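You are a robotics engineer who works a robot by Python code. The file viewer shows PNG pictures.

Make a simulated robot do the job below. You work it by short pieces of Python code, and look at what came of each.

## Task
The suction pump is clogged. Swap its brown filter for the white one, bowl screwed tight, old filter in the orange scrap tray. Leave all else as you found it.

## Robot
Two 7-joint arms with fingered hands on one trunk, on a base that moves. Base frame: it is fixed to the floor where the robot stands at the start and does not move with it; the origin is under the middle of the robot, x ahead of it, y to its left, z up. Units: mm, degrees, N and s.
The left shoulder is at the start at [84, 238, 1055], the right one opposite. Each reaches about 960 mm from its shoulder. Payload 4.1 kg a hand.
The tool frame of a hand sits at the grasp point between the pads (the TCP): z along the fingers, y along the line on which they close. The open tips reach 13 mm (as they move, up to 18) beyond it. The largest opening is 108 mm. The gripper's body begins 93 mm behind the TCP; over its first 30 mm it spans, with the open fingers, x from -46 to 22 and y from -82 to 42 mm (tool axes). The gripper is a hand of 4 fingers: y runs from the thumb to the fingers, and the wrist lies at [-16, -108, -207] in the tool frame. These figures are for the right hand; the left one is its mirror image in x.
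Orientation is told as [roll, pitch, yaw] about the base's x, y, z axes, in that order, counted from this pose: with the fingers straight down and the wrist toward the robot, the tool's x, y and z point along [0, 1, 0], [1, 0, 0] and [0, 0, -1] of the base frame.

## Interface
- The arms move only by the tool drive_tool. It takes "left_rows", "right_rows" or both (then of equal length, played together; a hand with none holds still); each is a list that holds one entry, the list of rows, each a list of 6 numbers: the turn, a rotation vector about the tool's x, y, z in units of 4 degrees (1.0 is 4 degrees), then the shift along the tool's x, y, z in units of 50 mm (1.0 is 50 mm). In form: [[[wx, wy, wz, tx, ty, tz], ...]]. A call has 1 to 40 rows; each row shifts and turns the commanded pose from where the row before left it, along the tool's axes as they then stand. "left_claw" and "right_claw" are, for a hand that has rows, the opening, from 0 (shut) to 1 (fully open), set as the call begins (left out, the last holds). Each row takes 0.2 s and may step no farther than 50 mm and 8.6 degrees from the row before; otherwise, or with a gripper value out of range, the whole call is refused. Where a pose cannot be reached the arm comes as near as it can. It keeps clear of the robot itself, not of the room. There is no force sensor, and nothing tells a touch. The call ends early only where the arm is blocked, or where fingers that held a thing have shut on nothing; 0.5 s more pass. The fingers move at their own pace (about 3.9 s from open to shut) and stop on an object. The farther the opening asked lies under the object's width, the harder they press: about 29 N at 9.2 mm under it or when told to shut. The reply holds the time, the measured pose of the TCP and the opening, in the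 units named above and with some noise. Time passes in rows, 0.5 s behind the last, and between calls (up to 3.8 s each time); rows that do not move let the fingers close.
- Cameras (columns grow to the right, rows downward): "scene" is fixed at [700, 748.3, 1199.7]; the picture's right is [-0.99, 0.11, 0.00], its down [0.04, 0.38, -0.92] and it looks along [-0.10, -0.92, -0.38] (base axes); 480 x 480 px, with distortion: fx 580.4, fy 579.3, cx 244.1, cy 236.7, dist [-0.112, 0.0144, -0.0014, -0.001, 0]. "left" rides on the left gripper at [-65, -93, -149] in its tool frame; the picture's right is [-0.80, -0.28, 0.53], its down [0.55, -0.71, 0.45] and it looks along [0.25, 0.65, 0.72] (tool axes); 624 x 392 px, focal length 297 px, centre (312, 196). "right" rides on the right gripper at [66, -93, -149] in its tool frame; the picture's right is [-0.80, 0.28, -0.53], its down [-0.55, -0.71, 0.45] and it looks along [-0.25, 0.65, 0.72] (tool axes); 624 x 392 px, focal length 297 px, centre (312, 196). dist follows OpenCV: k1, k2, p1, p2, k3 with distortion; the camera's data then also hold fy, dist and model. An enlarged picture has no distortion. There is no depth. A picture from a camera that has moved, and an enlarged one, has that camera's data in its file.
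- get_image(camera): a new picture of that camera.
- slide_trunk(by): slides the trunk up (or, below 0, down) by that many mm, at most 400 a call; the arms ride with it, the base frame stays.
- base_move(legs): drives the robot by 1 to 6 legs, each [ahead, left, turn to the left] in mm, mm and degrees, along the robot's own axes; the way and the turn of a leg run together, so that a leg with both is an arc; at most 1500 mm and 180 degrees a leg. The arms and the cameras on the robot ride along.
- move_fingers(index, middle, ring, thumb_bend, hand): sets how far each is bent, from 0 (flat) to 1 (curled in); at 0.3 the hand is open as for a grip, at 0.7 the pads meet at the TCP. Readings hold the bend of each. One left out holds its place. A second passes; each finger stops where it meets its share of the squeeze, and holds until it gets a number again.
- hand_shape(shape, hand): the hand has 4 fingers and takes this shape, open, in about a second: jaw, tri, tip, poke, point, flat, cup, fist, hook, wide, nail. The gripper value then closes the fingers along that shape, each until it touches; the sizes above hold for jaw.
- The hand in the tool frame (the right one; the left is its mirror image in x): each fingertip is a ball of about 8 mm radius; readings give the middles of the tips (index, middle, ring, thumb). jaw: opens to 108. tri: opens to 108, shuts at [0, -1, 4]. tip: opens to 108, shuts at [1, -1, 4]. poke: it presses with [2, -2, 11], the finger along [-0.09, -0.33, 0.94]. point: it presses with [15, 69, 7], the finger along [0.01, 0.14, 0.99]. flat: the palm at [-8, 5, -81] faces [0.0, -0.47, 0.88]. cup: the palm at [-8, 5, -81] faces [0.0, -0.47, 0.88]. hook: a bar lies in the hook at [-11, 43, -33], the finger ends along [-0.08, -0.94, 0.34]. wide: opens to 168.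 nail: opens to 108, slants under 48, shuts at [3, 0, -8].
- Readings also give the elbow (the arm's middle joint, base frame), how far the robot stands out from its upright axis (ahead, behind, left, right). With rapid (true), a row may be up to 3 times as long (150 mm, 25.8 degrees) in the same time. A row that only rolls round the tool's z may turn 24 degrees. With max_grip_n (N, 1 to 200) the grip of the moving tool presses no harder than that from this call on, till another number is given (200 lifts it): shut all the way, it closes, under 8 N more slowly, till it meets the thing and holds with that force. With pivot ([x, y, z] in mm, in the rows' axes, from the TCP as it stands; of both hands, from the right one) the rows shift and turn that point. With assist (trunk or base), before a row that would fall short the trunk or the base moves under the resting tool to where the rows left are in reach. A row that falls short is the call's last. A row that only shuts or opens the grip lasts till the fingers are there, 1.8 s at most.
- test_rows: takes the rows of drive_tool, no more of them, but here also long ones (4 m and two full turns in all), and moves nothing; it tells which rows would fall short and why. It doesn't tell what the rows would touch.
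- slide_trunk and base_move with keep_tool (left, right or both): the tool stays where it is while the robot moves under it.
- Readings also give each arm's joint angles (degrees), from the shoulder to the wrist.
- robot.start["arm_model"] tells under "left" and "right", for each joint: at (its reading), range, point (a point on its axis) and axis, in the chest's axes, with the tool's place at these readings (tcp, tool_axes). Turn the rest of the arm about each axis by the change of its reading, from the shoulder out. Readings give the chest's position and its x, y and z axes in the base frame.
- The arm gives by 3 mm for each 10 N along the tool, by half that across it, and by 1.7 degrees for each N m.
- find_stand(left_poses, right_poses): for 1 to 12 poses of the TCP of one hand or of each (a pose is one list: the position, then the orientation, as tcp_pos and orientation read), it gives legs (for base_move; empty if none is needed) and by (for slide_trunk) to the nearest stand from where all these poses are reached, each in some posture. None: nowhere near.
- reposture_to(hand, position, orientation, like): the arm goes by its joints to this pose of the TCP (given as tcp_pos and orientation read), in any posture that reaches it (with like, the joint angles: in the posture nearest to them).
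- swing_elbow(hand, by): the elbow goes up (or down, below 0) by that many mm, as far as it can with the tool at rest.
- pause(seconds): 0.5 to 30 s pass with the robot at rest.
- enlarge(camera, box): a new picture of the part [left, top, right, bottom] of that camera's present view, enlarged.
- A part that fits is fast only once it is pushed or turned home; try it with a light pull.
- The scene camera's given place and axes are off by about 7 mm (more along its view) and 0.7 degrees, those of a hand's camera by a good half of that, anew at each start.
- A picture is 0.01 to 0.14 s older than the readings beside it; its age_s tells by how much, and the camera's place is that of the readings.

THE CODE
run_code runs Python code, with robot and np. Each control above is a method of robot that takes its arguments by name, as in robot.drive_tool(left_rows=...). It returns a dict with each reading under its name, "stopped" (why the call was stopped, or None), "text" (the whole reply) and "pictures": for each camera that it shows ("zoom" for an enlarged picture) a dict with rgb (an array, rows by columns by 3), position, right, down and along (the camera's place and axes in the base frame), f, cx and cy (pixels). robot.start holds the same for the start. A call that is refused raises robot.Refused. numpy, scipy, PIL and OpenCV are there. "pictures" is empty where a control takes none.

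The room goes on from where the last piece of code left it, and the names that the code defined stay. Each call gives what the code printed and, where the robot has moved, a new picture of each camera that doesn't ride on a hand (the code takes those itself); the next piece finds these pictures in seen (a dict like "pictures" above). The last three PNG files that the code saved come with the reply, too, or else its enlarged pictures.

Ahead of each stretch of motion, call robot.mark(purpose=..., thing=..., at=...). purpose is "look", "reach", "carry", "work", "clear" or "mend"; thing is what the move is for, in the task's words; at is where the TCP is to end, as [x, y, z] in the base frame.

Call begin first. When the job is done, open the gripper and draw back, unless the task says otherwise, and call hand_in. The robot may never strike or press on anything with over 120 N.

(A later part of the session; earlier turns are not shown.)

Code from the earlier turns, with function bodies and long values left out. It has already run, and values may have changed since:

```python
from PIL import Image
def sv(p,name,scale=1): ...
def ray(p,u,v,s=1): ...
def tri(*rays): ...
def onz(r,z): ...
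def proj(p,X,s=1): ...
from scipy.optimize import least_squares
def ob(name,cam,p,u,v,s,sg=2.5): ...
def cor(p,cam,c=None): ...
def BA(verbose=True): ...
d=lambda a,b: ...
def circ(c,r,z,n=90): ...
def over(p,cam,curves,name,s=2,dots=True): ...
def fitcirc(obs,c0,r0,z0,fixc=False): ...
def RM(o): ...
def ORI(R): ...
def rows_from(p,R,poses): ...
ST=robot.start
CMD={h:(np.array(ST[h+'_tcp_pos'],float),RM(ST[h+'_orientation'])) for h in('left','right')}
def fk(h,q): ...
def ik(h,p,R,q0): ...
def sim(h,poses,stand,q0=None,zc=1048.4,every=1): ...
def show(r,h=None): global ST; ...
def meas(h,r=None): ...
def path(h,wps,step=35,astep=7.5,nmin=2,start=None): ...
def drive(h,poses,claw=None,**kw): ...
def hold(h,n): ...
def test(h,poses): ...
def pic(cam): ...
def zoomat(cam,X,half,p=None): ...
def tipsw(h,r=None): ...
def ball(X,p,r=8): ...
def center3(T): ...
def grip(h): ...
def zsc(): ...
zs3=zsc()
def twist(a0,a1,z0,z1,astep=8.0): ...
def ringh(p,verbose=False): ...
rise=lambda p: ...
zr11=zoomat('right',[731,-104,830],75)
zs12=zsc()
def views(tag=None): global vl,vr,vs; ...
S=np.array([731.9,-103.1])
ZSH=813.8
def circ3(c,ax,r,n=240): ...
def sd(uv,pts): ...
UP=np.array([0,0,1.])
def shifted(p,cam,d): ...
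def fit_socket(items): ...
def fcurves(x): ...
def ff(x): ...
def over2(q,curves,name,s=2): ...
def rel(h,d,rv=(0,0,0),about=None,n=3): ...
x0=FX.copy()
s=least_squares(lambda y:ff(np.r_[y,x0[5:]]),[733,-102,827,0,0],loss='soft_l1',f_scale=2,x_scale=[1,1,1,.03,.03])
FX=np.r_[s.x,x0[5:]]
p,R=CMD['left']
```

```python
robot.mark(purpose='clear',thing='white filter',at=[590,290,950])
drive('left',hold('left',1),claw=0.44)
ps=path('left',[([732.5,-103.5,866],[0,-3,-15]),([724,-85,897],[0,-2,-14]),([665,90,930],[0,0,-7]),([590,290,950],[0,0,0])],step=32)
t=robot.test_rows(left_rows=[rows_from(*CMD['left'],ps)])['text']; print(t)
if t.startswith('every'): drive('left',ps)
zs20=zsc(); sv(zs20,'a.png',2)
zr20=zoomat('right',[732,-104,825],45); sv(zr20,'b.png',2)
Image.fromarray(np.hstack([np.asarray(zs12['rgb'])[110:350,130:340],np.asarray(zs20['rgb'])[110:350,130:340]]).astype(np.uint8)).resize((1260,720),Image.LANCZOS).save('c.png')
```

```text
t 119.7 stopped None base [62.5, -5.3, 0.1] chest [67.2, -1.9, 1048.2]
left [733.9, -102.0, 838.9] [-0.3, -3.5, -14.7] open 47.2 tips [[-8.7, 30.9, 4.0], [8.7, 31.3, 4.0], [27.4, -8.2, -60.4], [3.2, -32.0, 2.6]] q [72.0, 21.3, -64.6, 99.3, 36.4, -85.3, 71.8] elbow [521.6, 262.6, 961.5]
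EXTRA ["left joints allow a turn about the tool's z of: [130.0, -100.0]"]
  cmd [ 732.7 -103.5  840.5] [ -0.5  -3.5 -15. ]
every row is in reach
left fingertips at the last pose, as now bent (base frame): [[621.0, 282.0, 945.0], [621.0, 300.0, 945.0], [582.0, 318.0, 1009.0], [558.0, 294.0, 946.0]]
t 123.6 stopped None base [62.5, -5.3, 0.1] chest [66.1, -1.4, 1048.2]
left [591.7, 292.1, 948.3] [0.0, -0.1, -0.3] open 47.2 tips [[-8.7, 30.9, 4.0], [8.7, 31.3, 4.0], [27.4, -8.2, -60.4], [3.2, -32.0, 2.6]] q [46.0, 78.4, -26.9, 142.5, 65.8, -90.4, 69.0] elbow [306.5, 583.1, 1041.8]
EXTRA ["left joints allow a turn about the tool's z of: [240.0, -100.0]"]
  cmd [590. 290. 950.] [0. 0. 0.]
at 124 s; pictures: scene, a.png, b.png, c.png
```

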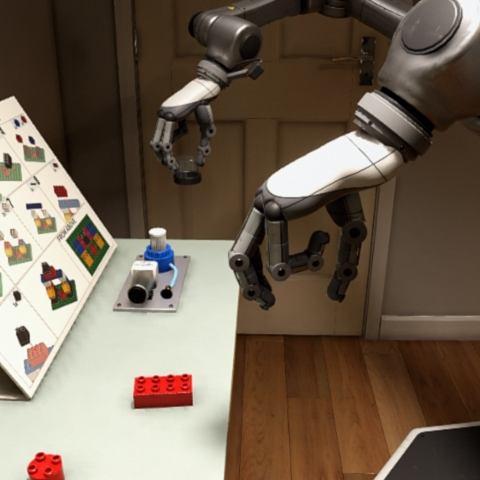

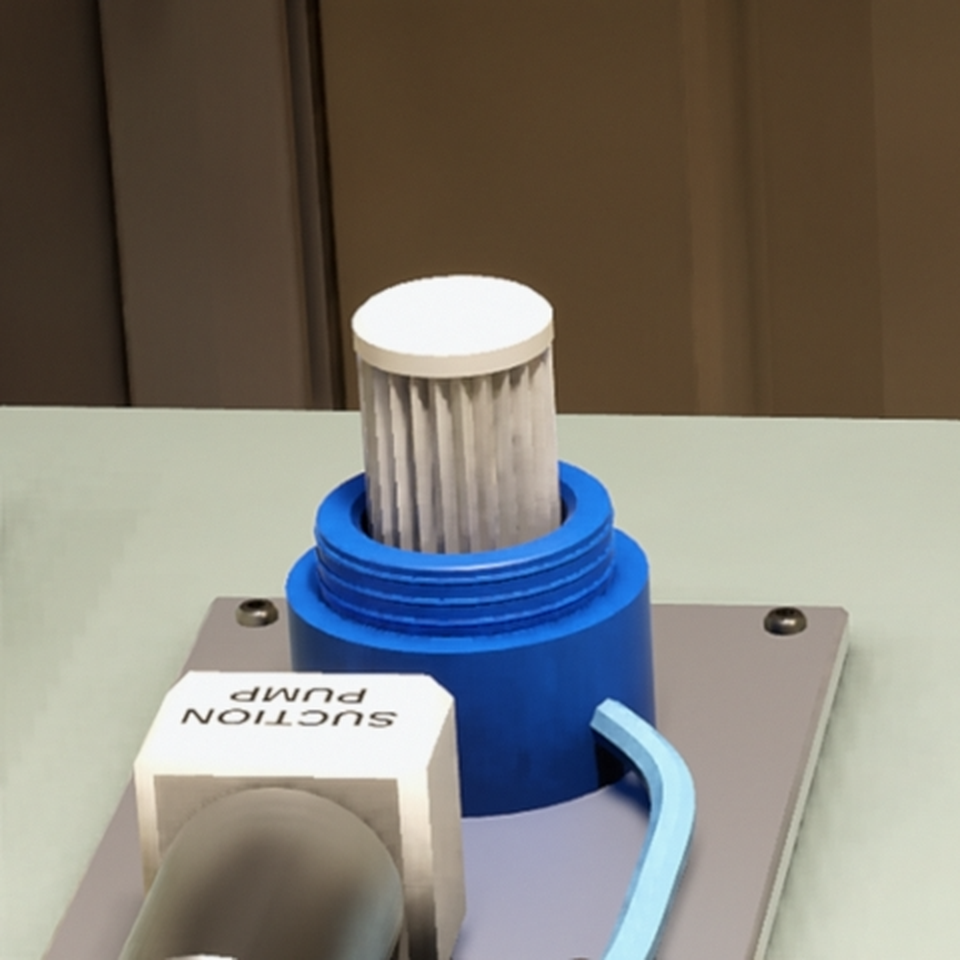

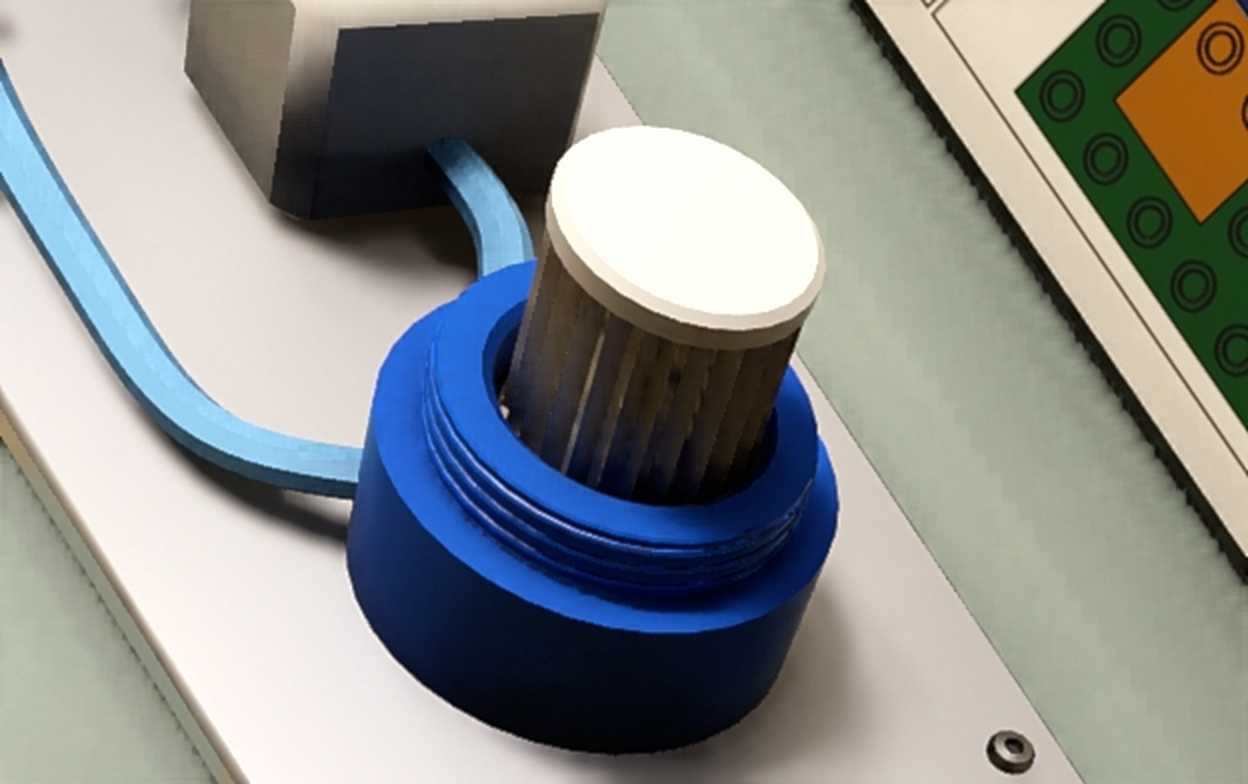

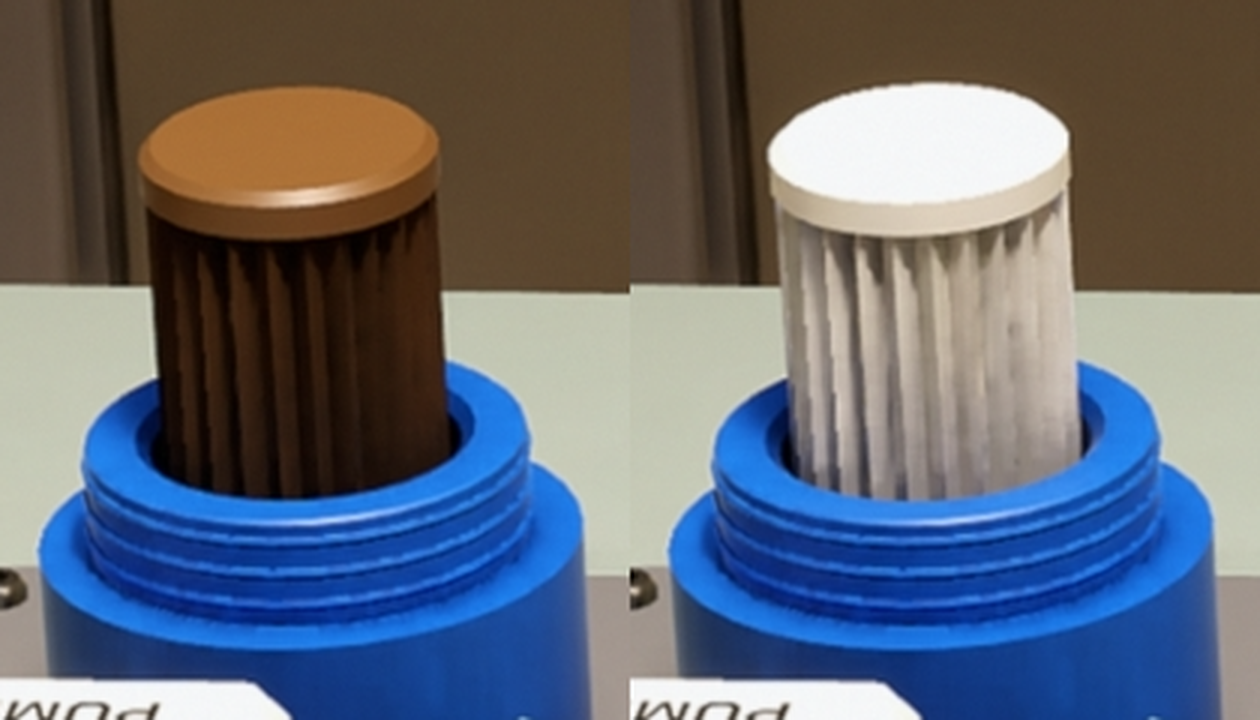

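```python
print(meas('right')[0],ST['right_orientation'],ST['right_fingertips'])
CMD['right']=meas('right')
ps=path('right',[([720,-150,910],[0,0,27]),([732,-104.3,894],[0,0,30]),([732,-104.3,876],[0,0,30]),([732,-104.3,859],[0,0,30])],step=18)
C=np.array([732,-104.3])
t=robot.test_rows(right_rows=[rows_from(*CMD['right'],ps+twist(30,-150,851,849,15))])['text']; print(t)
robot.mark(purpose='carry',thing='bowl',at=[732,-104,852])
if t.startswith('every'): drive('right',ps)
zs21=zsc(); sv(zs21,'a.png',2)
zr21=zoomat('right',[731,-104,830],75); sv(zr21,'b.png',2)
print({k:zr21[k] for k in('f','cx','cy')},{k:zr11[k] for k in('f','cx','cy')})
```

```text
[ 680.7 -272.7  910.2] [0.1, 0.0, 20.3] [[9.8, 25.4, 4.2], [-9.1, 24.0, 4.6], [-26.4, -5.3, -70.9], [-2.6, -27.2, 2.6]]
every row is in reach
right fingertips at the last pose, as now bent (base frame): [[716.0, -125.0, 845.0], [707.0, -108.0, 845.0], [723.0, -79.0, 920.0], [755.0, -89.0, 846.0]]
t 127.1 stopped None base [62.5, -5.3, 0.1] chest [67.2, -0.8, 1047.4]
right [733.7, -104.9, 858.9] [0.0, 0.1, 29.9] open 35.7 tips [[9.8, 25.4, 4.2], [-9.1, 24.0, 4.6], [-26.4, -5.3, -70.9], [-2.6, -27.2, 2.6]] q [102.6, 56.3, -105.5, 92.2, -88.3, 35.0, -149.2] elbow [465.9, -422.5, 1197.2]
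EXTRA ["right joints allow a turn about the tool's z of: [360.0, -10.0]"]
  cmd [ 732.  -104.3  859. ] [ 0.  0. 30.]
{'f': 775.0, 'cx': 386.4, 'cy': 15.8} {'f': 775.0, 'cx': 373.4, 'cy': 18.5}
at 127 s; pictures: scene, a.png, b.png
```

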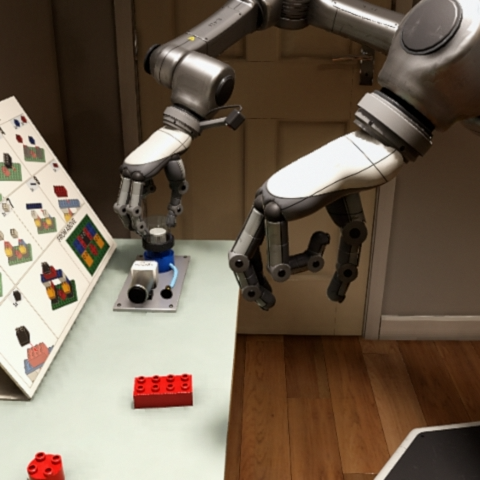

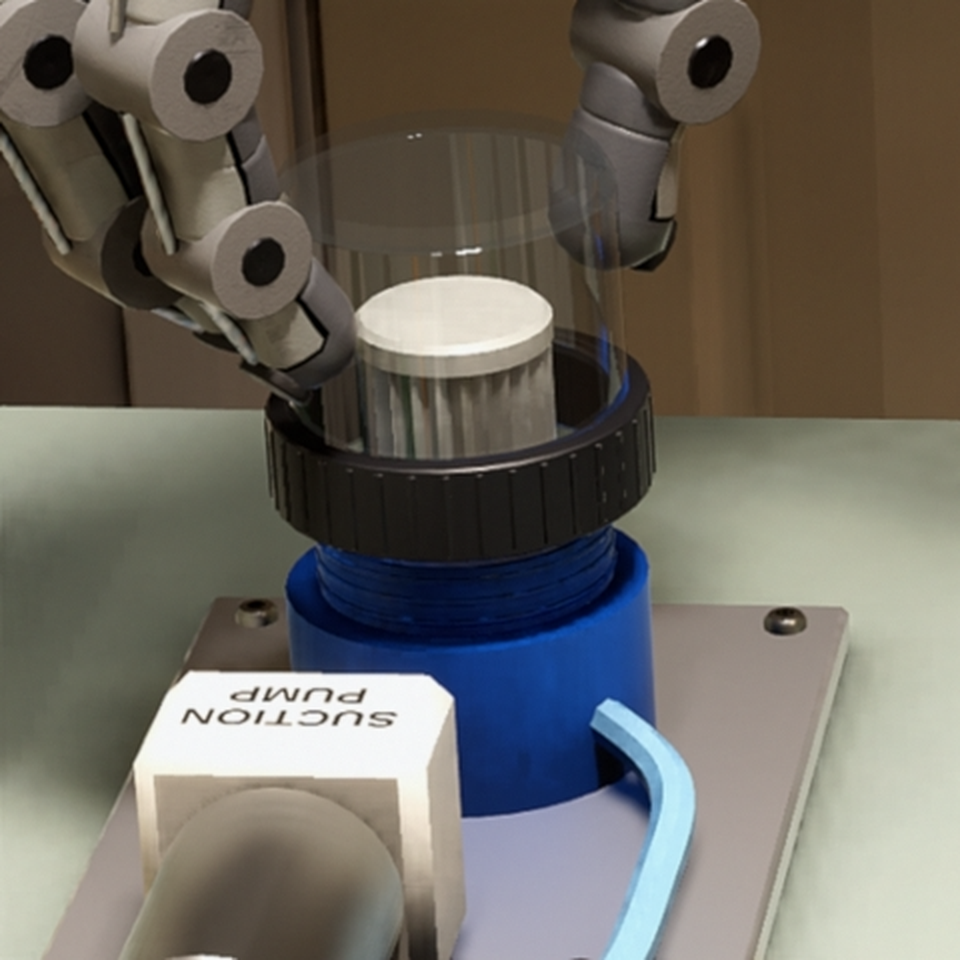

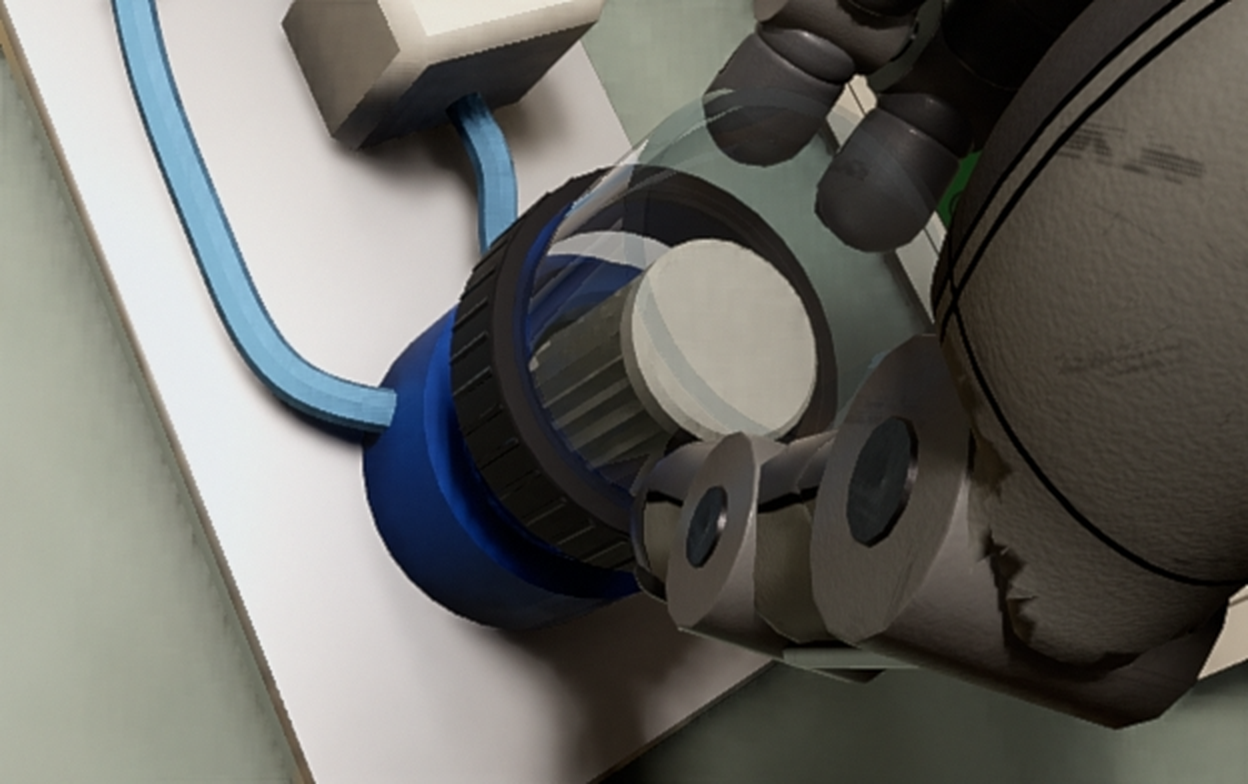

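```python
# socket registration in the hand camera through the white filter's top and the body
def freg(d):
    q=shifted(zr21,'right',d)
    return np.r_[sd(proj(q,circ3(np.r_[S,ZSH],UP,24.03),2),[(423,410),(440,490),(500,566),(580,597)]),
      sd(proj(q,circ3(np.r_[S,789.0],UP,24.03),2),[(363,460),(400,560),(510,629)]),
      sd(proj(q,circ3(np.r_[S,850.8],UP,12.8),2),[(705,239),(817,350),(780,272)])]
s=least_squares(freg,[0,0],loss='soft_l1',f_scale=2); print(s.x,s.fun); qr_=shifted(zr21,'right',s.x); qs_=cor(zs21,'scene')
def bcur(x):
    ax=np.array([x[3],x[4],1.]);ax/=np.linalg.norm(ax)
    return [circ3(x[:3]+ax*0.3,ax,25.0),circ3(x[:3]+ax*12.6,ax,25.0),circ3(x[:3]+ax*43.3,ax,22.3)]
BE=[([(460,562),(350,550),(580,543),(275,505),(652,480)],[(460,470),(265,412),(653,392)],[(450,109),(619,175)]),
([(451,360),(470,450),(540,538),(620,569)],[(640,164),(836,390),(780,238)],[(745,88),(690,97)])]
fb=lambda x:np.concatenate([sd(proj(q,c,2),pts) for q,E in zip((qs_,qr_),BE) for c,pts in zip(bcur(x),E)])
s=least_squares(fb,[732,-103,827,0,0],loss='soft_l1',f_scale=2,x_scale=[1,1,1,.03,.03]); BX=s.x
print(BX[:3],BX[:2]-S,np.degrees(BX[3:]),s.fun)
over2(qs_,bcur(BX),'a.png'); over2(qr_,bcur(BX)+[circ3(np.r_[S,ZSH],UP,24.03),circ3(np.r_[S,850.8],UP,12.8)],'b.png')
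```

```text
[-2.5 -0.2] [ 2.9  2.8  1.7 -1.3 -1.  -6.4 -2.1 -2.2  2.7 -0.4]
[ 731.6 -100.9  828.1] [-0.3  2.2] [-0.1  0.6] [ 1.1 -1.1  3.9  0.4 -1.8 -3.8  2.3  2.6  8.5 -0.5 -1.1 -0.6  0.6 -1.2
 -0.1 -3.2 -2.8 -5.6  2.3]
at 127 s; pictures: a.png, b.png
```

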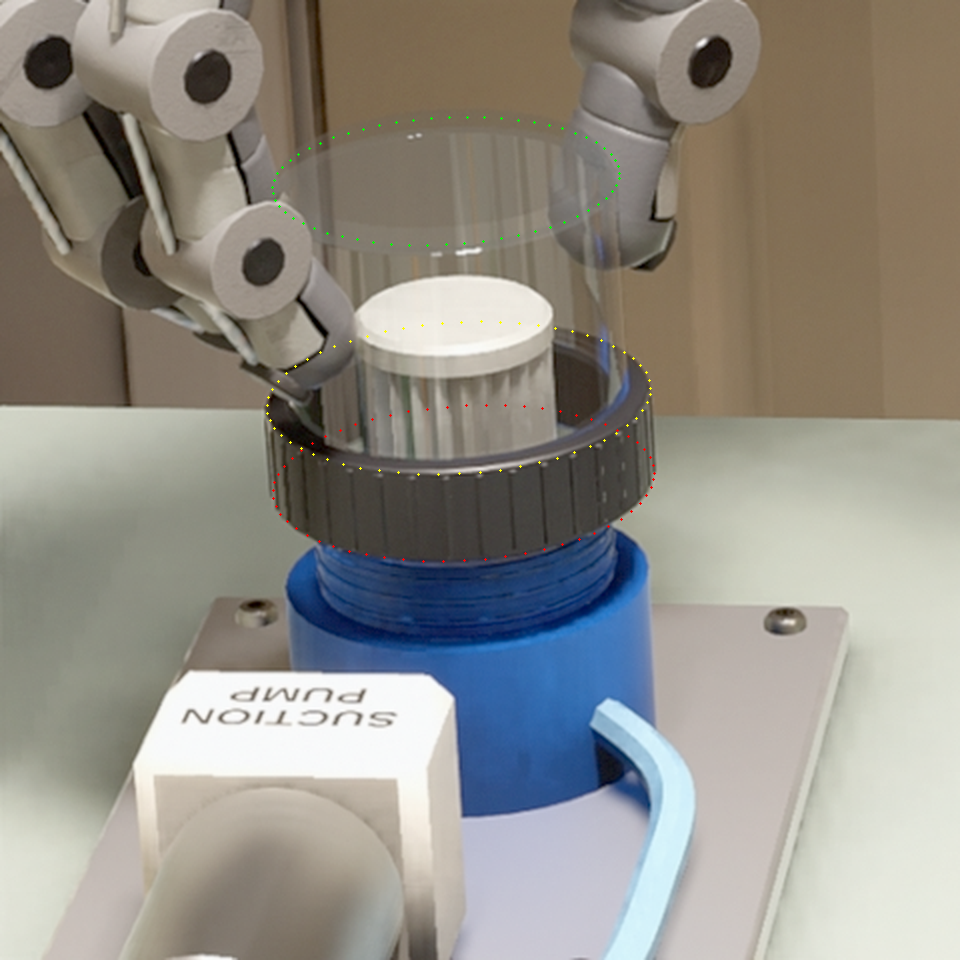

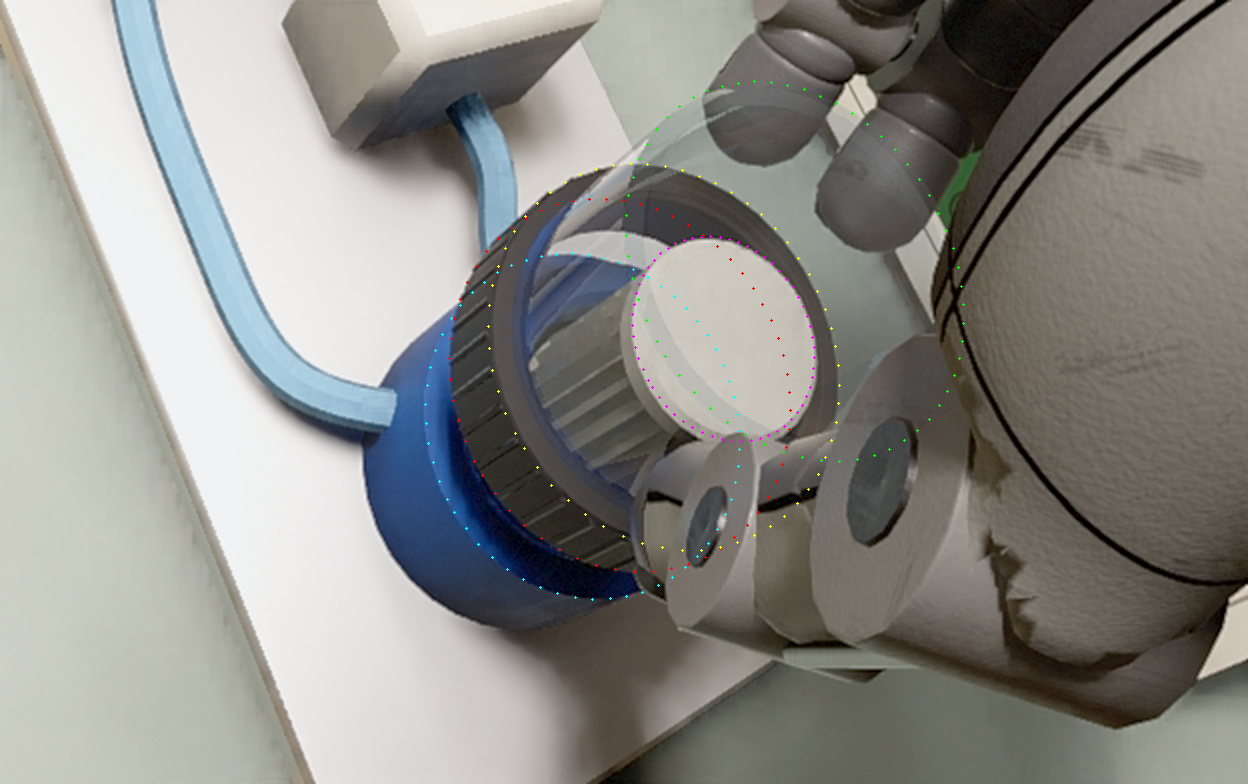

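```python
p,R=CMD['right']
drive('right',[(p+np.array(d),R) for d in([.2,-1.6,-1.5],[.2,-1.8,-4],[.2,-1.8,-6.5],[.2,-1.8,-8.3])])
zs22=zsc(); print(rise(zs22)); sv(zs22,'a.png',2)
zr22=zoomat('right',[731,-104,830],75); sv(zr22,'b.png',2)
```

```text
t 128.4 stopped None base [62.5, -5.4, 0.1] chest [67.1, -1.1, 1047.5]
right [732.5, -104.8, 852.2] [0.0, 0.0, 29.8] open 35.6 tips [[9.8, 25.4, 4.2], [-9.1, 24.0, 4.6], [-26.4, -5.3, -70.9], [-2.6, -27.2, 2.6]] q [102.0, 56.2, -105.8, 92.3, -89.3, 34.3, -148.6] elbow [469.6, -422.6, 1198.2]
EXTRA ["right joints allow a turn about the tool's z of: [360.0, -10.0]"]
  cmd [ 732.2 -106.1  850.7] [ 0.  0. 30.]
7.48
at 128 s; pictures: scene, a.png, b.png
```

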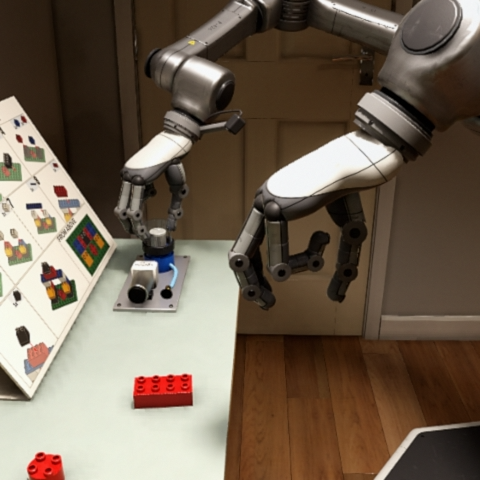

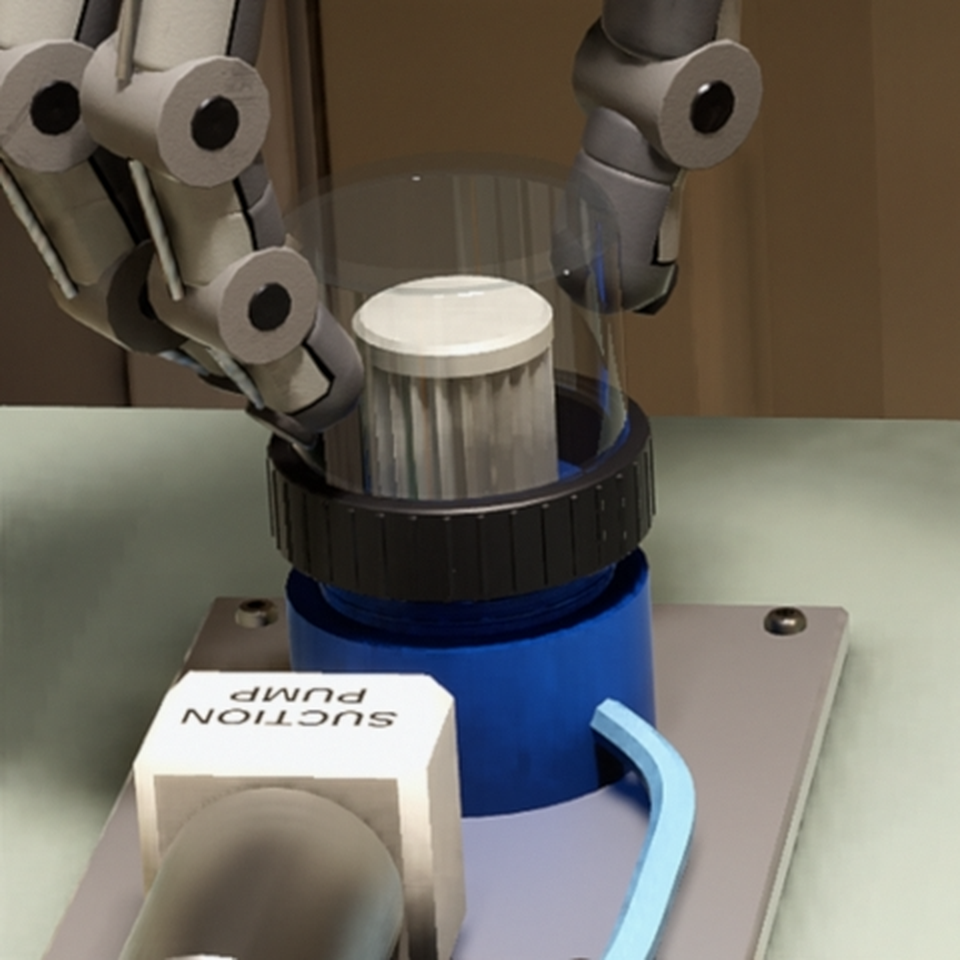

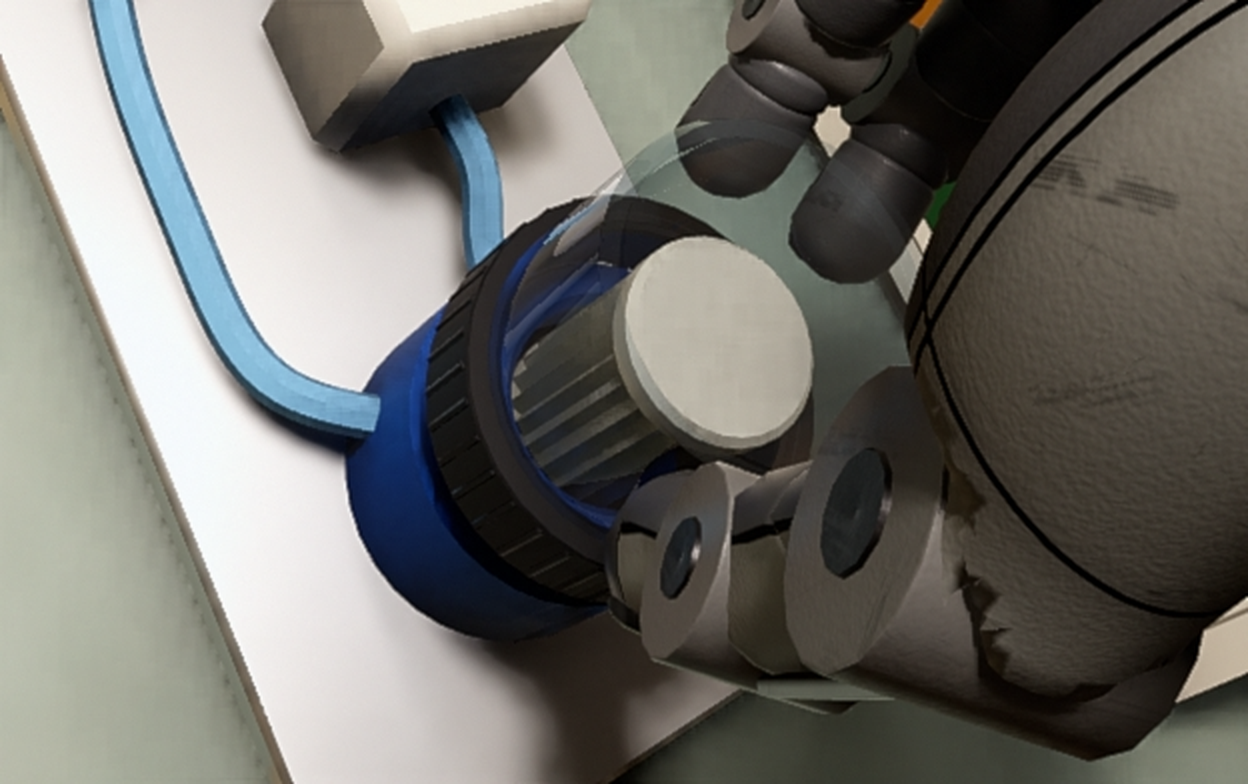

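```python
def twist2(a0,a1,z0,z1,c0,c1,astep=8.3):
    n=int(np.ceil(abs(a1-a0)/astep+1.2)); w=np.ones(n); w[0]=w[-1]=0.45; u=np.cumsum(w)/w.sum(); c0=np.array(c0,float);c1=np.array(c1,float)
    return [(np.r_[c0+(c1-c0)*x,z0+(z1-z0)*x],RM([0,0,a0+(a1-a0)*x])) for x in u]
ps=twist2(30,-155,850.7,849.0,[732.2,-106.1],[731.0,-103.6])
t=robot.test_rows(right_rows=[rows_from(*CMD['right'],ps)])['text']; print(t)
robot.mark(purpose='work',thing='bowl',at=[732,-104,850])
if t.startswith('every'): drive('right',ps); grip('right')
zs23=zsc(); print(rise(zs23)); sv(zs23,'a.png',2)
```

```text
every row is in reach
right fingertips at the last pose, as now bent (base frame): [[713.0, -123.0, 845.0], [706.0, -105.0, 845.0], [724.0, -77.0, 920.0], [755.0, -90.0, 846.0]]
t 133.7 stopped None base [62.5, -5.3, 0.1] chest [67.9, 0.3, 1048.1]
right [731.4, -101.8, 849.8] [0.2, -0.1, -155.0] open 32.3 tips [[9.8, 25.4, 4.2], [-9.1, 24.0, 4.6], [-26.4, -5.3, -70.9], [-2.1, -26.4, 3.4]] q [98.1, 20.5, -112.3, 32.2, -52.3, 115.0, -1.0] elbow [537.2, -214.7, 1109.7]
EXTRA ["right joints allow a turn about the tool's z of: [170.0, -190.0]"]
  cmd [ 731.  -103.6  849. ] [   0.    0. -155.]
tool (array([ 2.2, -0.1]), np.float64(26.62929130196711)) world (array([ 732.4, -103.7]), np.float64(26.63011737953744))
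5.99
at 134 s; pictures: scene, a.png
```

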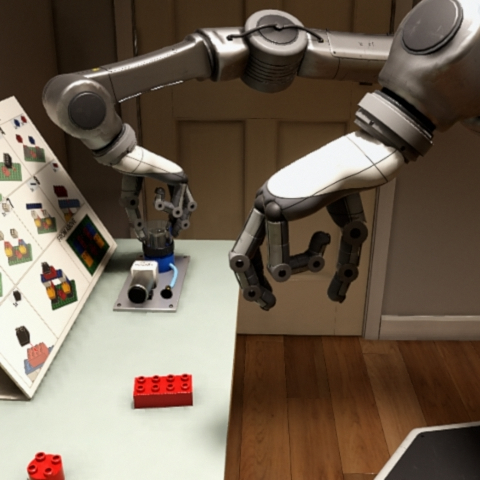

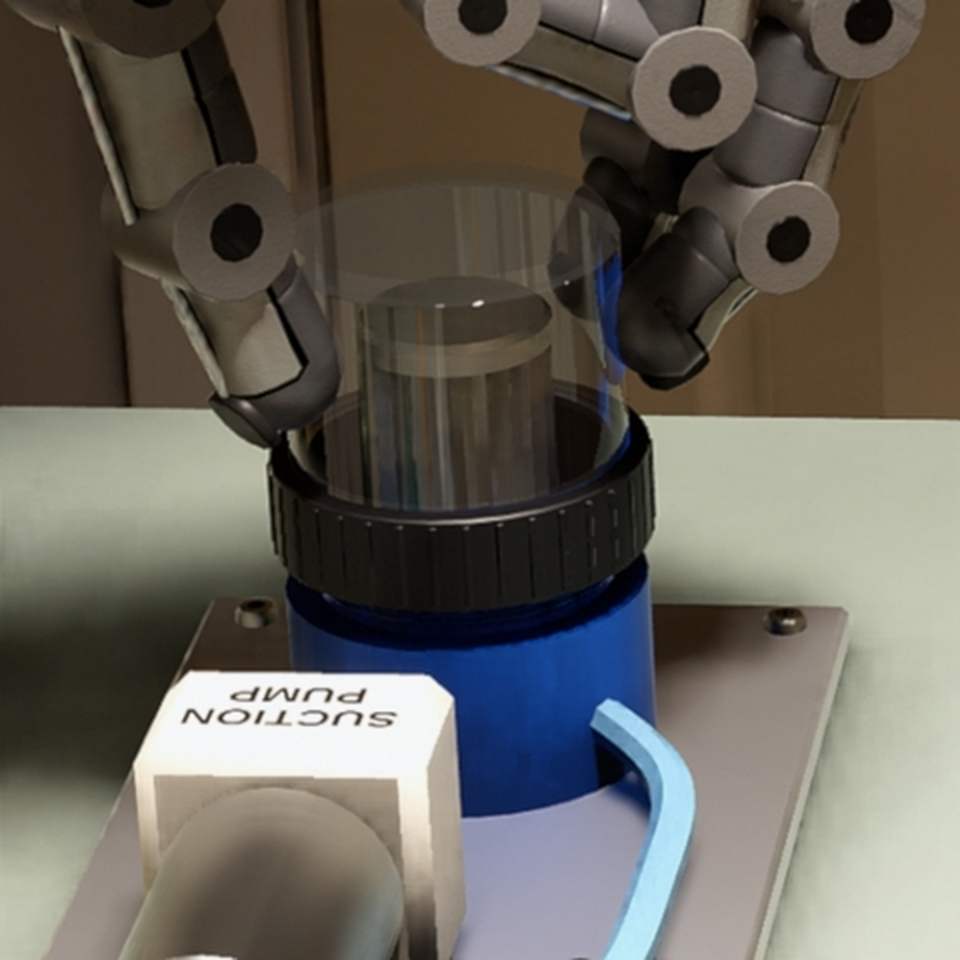

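```python
def stroke(a0,a1,z):
    p,R=CMD['right']; a=ORI(R)[2]
    cg=[731.8,-104.8]
    back=twist2(a,a0,p[2],z,p[:2],cg,8.4)
    t=robot.test_rows(right_rows=[rows_from(*CMD['right'],back)])['text']
    if not t.startswith('every'): print(t); return False
    drive('right',hold('right',1),claw=0.58)
    r=drive('right',back)
    if r['stopped']: return False
    drive('right',hold('right',1),claw=0.0); grip('right')
    r=drive('right',twist2(a0,a1,z,z-(a0-a1)/120,cg,[731.3,-104.0])); grip('right')
    return not r['stopped']
robot.mark(purpose='work',thing='bowl',at=[732,-104,848])
ok=stroke(33,-155,849.5)
zs24=zsc(); print(ok,rise(zs24)); sv(zs24,'a.png',2)
```

```text
t 136.1 stopped None base [62.5, -5.3, 0.1] chest [68.2, 2.0, 1046.3]
right [730.4, -104.6, 850.4] [0.1, 0.1, -155.0] open 63.0 tips [[9.6, 39.1, 4.0], [-8.6, 39.2, 5.0], [-26.7, -6.9, -60.0], [-4.7, -40.2, 2.9]] q [98.2, 21.1, -112.2, 33.2, -52.3, 114.5, -0.4] elbow [537.6, -219.7, 1110.9]
EXTRA ["right joints allow a turn about the tool's z of: [170.0, -190.0]"]
  cmd [ 731.  -103.6  849. ] [   0.    0. -155.]
t 141.5 stopped None base [62.5, -5.3, 0.1] chest [66.1, -0.3, 1047.5]
right [731.3, -103.7, 848.5] [-0.1, 0.0, 33.0] open 63.0 tips [[9.6, 39.1, 4.0], [-8.6, 39.2, 5.0], [-26.7, -6.9, -60.0], [-4.7, -40.2, 2.9]] q [102.6, 56.1, -107.6, 92.0, -85.5, 31.9, -154.1] elbow [467.5, -421.1, 1192.1]
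EXTRA ["right joints allow a turn about the tool's z of: [360.0, 0.0]"]
  cmd [ 731.8 -104.8  849.5] [ 0.  0. 33.]
t 144.1 stopped None base [62.5, -5.3, 0.1] chest [66.3, -0.1, 1047.4]
right [732.4, -103.9, 848.4] [0.0, 0.1, 32.8] open 36.2 tips [[8.9, 25.3, 3.8], [-10.1, 24.7, 4.0], [-27.1, -5.2, -71.4], [-2.1, -27.5, 3.4]] q [102.5, 56.1, -107.5, 91.9, -85.3, 32.1, -154.3] elbow [465.5, -422.0, 1195.5]
EXTRA ["right joints allow a turn about the tool's z of: [360.0, 0.0]"]
  cmd [ 731.8 -104.8  849.5] [ 0.  0. 33.]
tool (array([ 0.2, -0.4]), np.float64(27.163822036207886)) world (array([ 731.9, -104. ]), np.float64(27.16338858239655))
t 149.4 stopped None base [62.5, -5.3, 0.1] chest [67.0, -0.0, 1047.5]
right [732.8, -104.4, 847.1] [0.0, -0.1, -155.3] open 33.6 tips [[10.6, 25.0, 4.4], [-8.8, 24.9, 4.2], [-27.1, -5.2, -71.4], [-2.0, -26.3, 1.8]] q [97.8, 20.3, -113.0, 31.5, -51.7, 114.8, -1.2] elbow [540.7, -211.1, 1108.3]
EXTRA ["right joints allow a turn about the tool's z of: [170.0, -190.0]"]
  cmd [ 731.3 -104.   847.9] [   0.    0. -155.]
tool (array([1. , 0.2]), np.float64(26.626408181029028)) world (array([ 733.1, -105.4]), np.float64(26.62849455758574))
True 4.34
at 149 s; pictures: scene, a.png
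```

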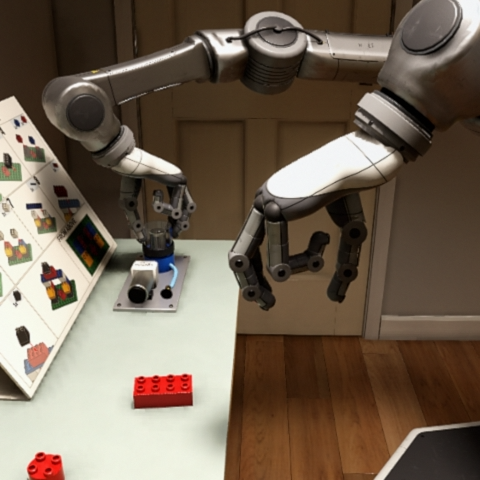

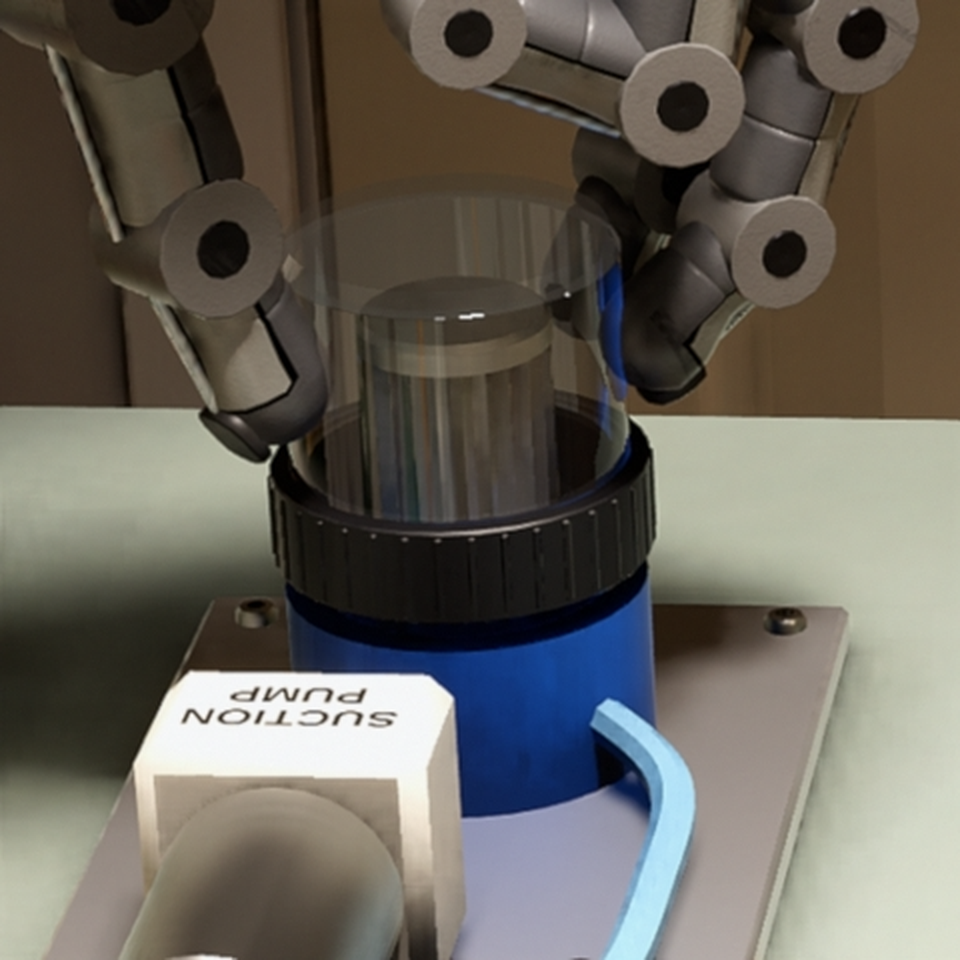

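```python
robot.mark(purpose='work',thing='bowl',at=[732,-104,845])
ok=stroke(33,-155,847.9)
zs25=zsc(); h=rise(zs25); print(ok,h)
if ok and 2.5<h<3.1:
    ok=stroke(33,-155,846.2)
    zs26=zsc(); print(ok,rise(zs26)); sv(zs26,'a.png',2)
```

```text
t 151.6 stopped None base [62.5, -5.3, 0.1] chest [68.0, 0.7, 1048.3]
right [732.8, -104.6, 845.4] [0.1, 0.1, -155.1] open 62.3 tips [[8.8, 39.0, 4.0], [-8.7, 39.1, 4.2], [-26.7, -8.4, -60.3], [-4.6, -39.8, 3.0]] q [97.9, 20.6, -112.8, 32.4, -51.8, 114.3, -1.0] elbow [537.5, -217.8, 1108.1]
EXTRA ["right joints allow a turn about the tool's z of: [170.0, -190.0]"]
  cmd [ 731.3 -104.   847.9] [   0.    0. -155.]
t 157.2 stopped None base [62.5, -5.3, 0.1] chest [66.8, -0.3, 1048.1]
right [732.3, -104.9, 847.8] [0.1, -0.2, 32.8] open 62.3 tips [[8.8, 39.0, 4.0], [-8.7, 39.1, 4.2], [-26.7, -8.4, -60.3], [-4.6, -39.8, 3.0]] q [103.6, 55.6, -109.9, 91.9, -84.8, 30.3, -153.8] elbow [465.8, -418.1, 1198.9]
EXTRA ["right joints allow a turn about the tool's z of: [360.0, 0.0]"]
  cmd [ 731.8 -104.8  847.9] [ 0.  0. 33.]
t 159.1 stopped None base [62.5, -5.3, 0.1] chest [66.8, -0.4, 1048.1]
right [732.2, -105.3, 847.6] [0.1, -0.2, 32.7] open 32.7 tips [[9.9, 25.2, 3.6], [-9.4, 25.5, 3.7], [-27.2, -7.4, -65.9], [-2.0, -26.7, 3.5]] q [103.6, 55.6, -109.9, 91.9, -84.8, 30.3, -153.7] elbow [465.8, -418.1, 1198.9]
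EXTRA ["right joints allow a turn about the tool's z of: [360.0, 0.0]"]
  cmd [ 731.8 -104.8  847.9] [ 0.  0. 33.]
tool (array([-0.1,  0.2]), np.float64(26.952220153296146)) world (array([ 732.4, -105.3]), np.float64(26.95228774590342))
t 164.4 stopped None base [62.5, -5.3, 0.1] chest [67.0, 1.2, 1048.2]
right [732.0, -104.4, 845.1] [-0.1, -0.2, -155.0] open 32.0 tips [[11.0, 24.4, 4.2], [-8.8, 26.5, 3.5], [-26.3, -4.9, -70.4], [-1.7, -26.4, 2.9]] q [98.1, 20.0, -115.0, 31.4, -50.1, 114.5, -2.1] elbow [539.0, -210.3, 1108.1]
EXTRA ["right joints allow a turn about the tool's z of: [170.0, -190.0]"]
  cmd [ 731.3 -104.   846.3] [   0.    0. -155.]
tool (array([-1.5,  0.5]), np.float64(26.948254198842065)) world (array([ 730.8, -103.2]), np.float64(26.949414735634235))
True 2.83
t 166.7 stopped None base [62.5, -5.3, 0.1] chest [67.4, 1.2, 1048.2]
right [732.4, -105.5, 844.7] [-0.1, -0.2, -154.7] open 63.3 tips [[10.3, 38.9, 5.4], [-8.8, 39.9, 4.6], [-26.7, -8.3, -59.2], [-4.2, -40.1, 2.8]] q [98.2, 20.2, -115.0, 31.8, -50.2, 114.3, -2.1] elbow [536.8, -212.0, 1108.7]
EXTRA ["right joints allow a turn about the tool's z of: [170.0, -190.0]"]
  cmd [ 731.3 -104.   846.3] [   0.    0. -155.]
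t 172.0 stopped None base [62.5, -5.3, 0.1] chest [67.8, 0.2, 1047.1]
right [731.9, -106.0, 845.2] [-0.3, -0.1, 32.9] open 63.1 tips [[9.5, 39.1, 4.0], [-8.8, 39.9, 4.6], [-26.7, -8.3, -59.2], [-4.2, -40.1, 2.8]] q [104.6, 55.2, -111.4, 92.0, -84.5, 29.3, -153.5] elbow [467.7, -413.9, 1202.2]
EXTRA ["right joints allow a turn about the tool's z of: [360.0, 0.0]"]
  cmd [ 731.8 -104.8  846.2] [ 0.  0. 33.]
t 174.6 stopped None base [62.5, -5.3, 0.1] chest [67.5, 0.3, 1047.1]
right [732.0, -105.9, 844.8] [-0.1, 0.1, 32.8] open 32.6 tips [[9.2, 25.0, 4.2], [-8.3, 25.4, 4.3], [-26.9, -4.7, -70.9], [-2.5, -27.2, 3.5]] q [104.3, 55.2, -111.3, 91.8, -84.2, 29.4, -153.8] elbow [469.0, -416.8, 1201.3]
EXTRA ["right joints allow a turn about the tool's z of: [360.0, 0.0]"]
  cmd [ 731.8 -104.8  846.2] [ 0.  0. 33.]
tool (array([-0.1, -0.3]), np.float64(26.984725572486294)) world (array([ 731.8, -106.2]), np.float64(26.984009771106116))
t 179.9 stopped None base [62.5, -5.3, 0.1] chest [67.2, 0.2, 1047.7]
right [733.4, -105.7, 842.6] [-0.3, -0.2, -155.1] open 32.4 tips [[8.8, 23.6, 4.5], [-8.3, 25.4, 4.3], [-26.9, -4.7, -70.9], [-2.5, -27.2, 3.5]] q [98.3, 20.1, -116.7, 31.9, -48.5, 113.7, -2.2] elbow [536.4, -208.8, 1109.3]
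EXTRA ["right joints allow a turn about the tool's z of: [170.0, -190.0]"]
  cmd [ 731.3 -104.   844.6] [   0.    0. -155.]
tool (array([-2.4, -0.6]), np.float64(26.632273333168648)) world (array([ 732.9, -103.3]), np.float64(26.63348865782518))
True 1.24
at 180 s; pictures: scene, a.png
```

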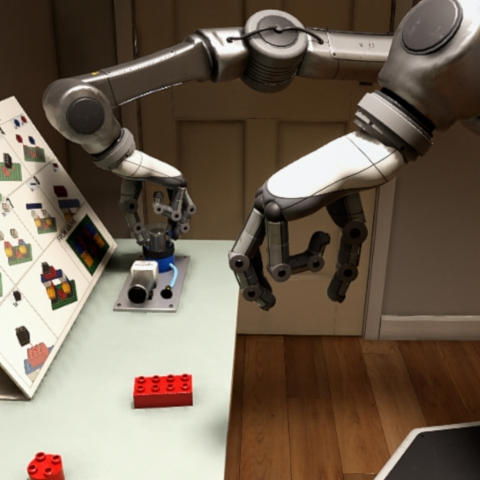

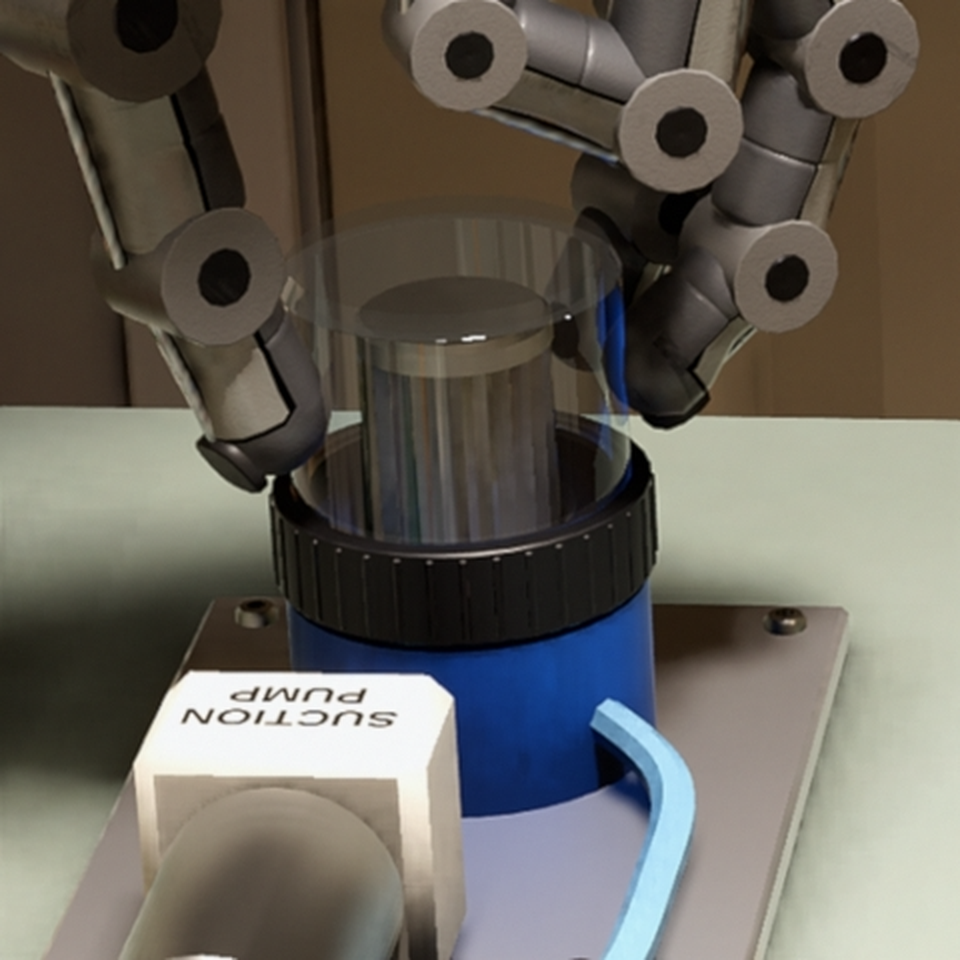

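```python
robot.mark(purpose='work',thing='bowl',at=[732,-104,843])
ok=stroke(33,-120,845.0)
zs27=zsc(); print(ok,rise(zs27)); sv(zs27,'a.png',2)
zr27=zoomat('right',[731,-104,830],75); sv(zr27,'b.png',2)
def strip(ps,name):
    rows=[(255*np.clip(np.asarray(p['rgb'])[262:335,130:335]/160.,0,1)**0.7).astype(np.uint8) for p in ps]
    im=Image.fromarray(np.vstack(rows)); im.resize((im.width*5,im.height*5),Image.LANCZOS).save(name)
strip([zs3,zs27],'c.png')
```

```text
t 182.2 stopped None base [62.5, -5.3, 0.1] chest [67.4, 0.6, 1047.7]
right [731.9, -105.2, 843.0] [-0.3, 0.0, -155.0] open 63.1 tips [[9.7, 38.7, 4.9], [-9.0, 39.2, 3.8], [-26.6, -8.3, -59.3], [-3.2, -40.2, 3.6]] q [98.6, 20.5, -116.5, 32.9, -48.5, 113.2, -1.9] elbow [537.8, -215.0, 1111.2]
EXTRA ["right joints allow a turn about the tool's z of: [170.0, -190.0]"]
  cmd [ 731.3 -104.   844.6] [   0.    0. -155.]
t 187.4 stopped None base [62.5, -5.3, 0.1] chest [67.3, -0.4, 1048.7]
right [731.8, -105.1, 842.2] [-0.2, -0.3, 33.0] open 63.1 tips [[9.7, 38.7, 4.9], [-9.0, 39.2, 3.8], [-26.6, -8.3, -59.3], [-3.2, -40.2, 3.6]] q [104.6, 55.0, -112.0, 91.9, -84.5, 28.6, -153.4] elbow [466.1, -411.5, 1201.3]
EXTRA ["right joints allow a turn about the tool's z of: [360.0, 0.0]"]
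  cmd [ 731.8 -104.8  845. ] [ 0.  0. 33.]
t 189.3 stopped None base [62.5, -5.3, 0.1] chest [67.5, -0.2, 1048.6]
right [733.5, -105.7, 841.5] [0.1, -0.1, 32.5] open 33.2 tips [[8.9, 25.3, 3.7], [-9.5, 24.0, 4.6], [-27.9, -8.4, -66.1], [-2.2, -27.9, 3.5]] q [104.5, 55.0, -112.0, 91.9, -84.4, 28.6, -153.2] elbow [464.7, -414.7, 1203.0]
EXTRA ["right joints allow a turn about the tool's z of: [360.0, 0.0]"]
  cmd [ 731.8 -104.8  845. ] [ 0.  0. 33.]
tool (array([ 1.5, -0.9]), np.float64(27.2380234845863)) world (array([ 731.9, -104.9]), np.float64(27.238248983797433))
t 193.8 stopped None base [62.4, -5.3, 0.1] chest [66.5, 0.3, 1047.5]
right [731.8, -103.5, 839.1] [0.2, -0.1, -119.6] open 31.3 tips [[8.9, 25.3, 3.7], [-9.5, 24.0, 4.6], [-27.0, -3.4, -70.9], [-2.2, -27.9, 3.5]] q [106.3, 21.3, -122.1, 48.6, -59.2, 102.5, -26.4] elbow [527.2, -206.9, 1164.3]
EXTRA ["right joints allow a turn about the tool's z of: [210.0, -150.0]"]
  cmd [ 731.3 -104.   843.7] [   0.    0. -120.]
tool (array([ 1.5, -0.9]), np.float64(27.2380234845863)) world (array([ 733.6, -103.5]), np.float64(27.238186926172535))
True 0.02
at 194 s; pictures: scene, a.png, b.png, c.png
```

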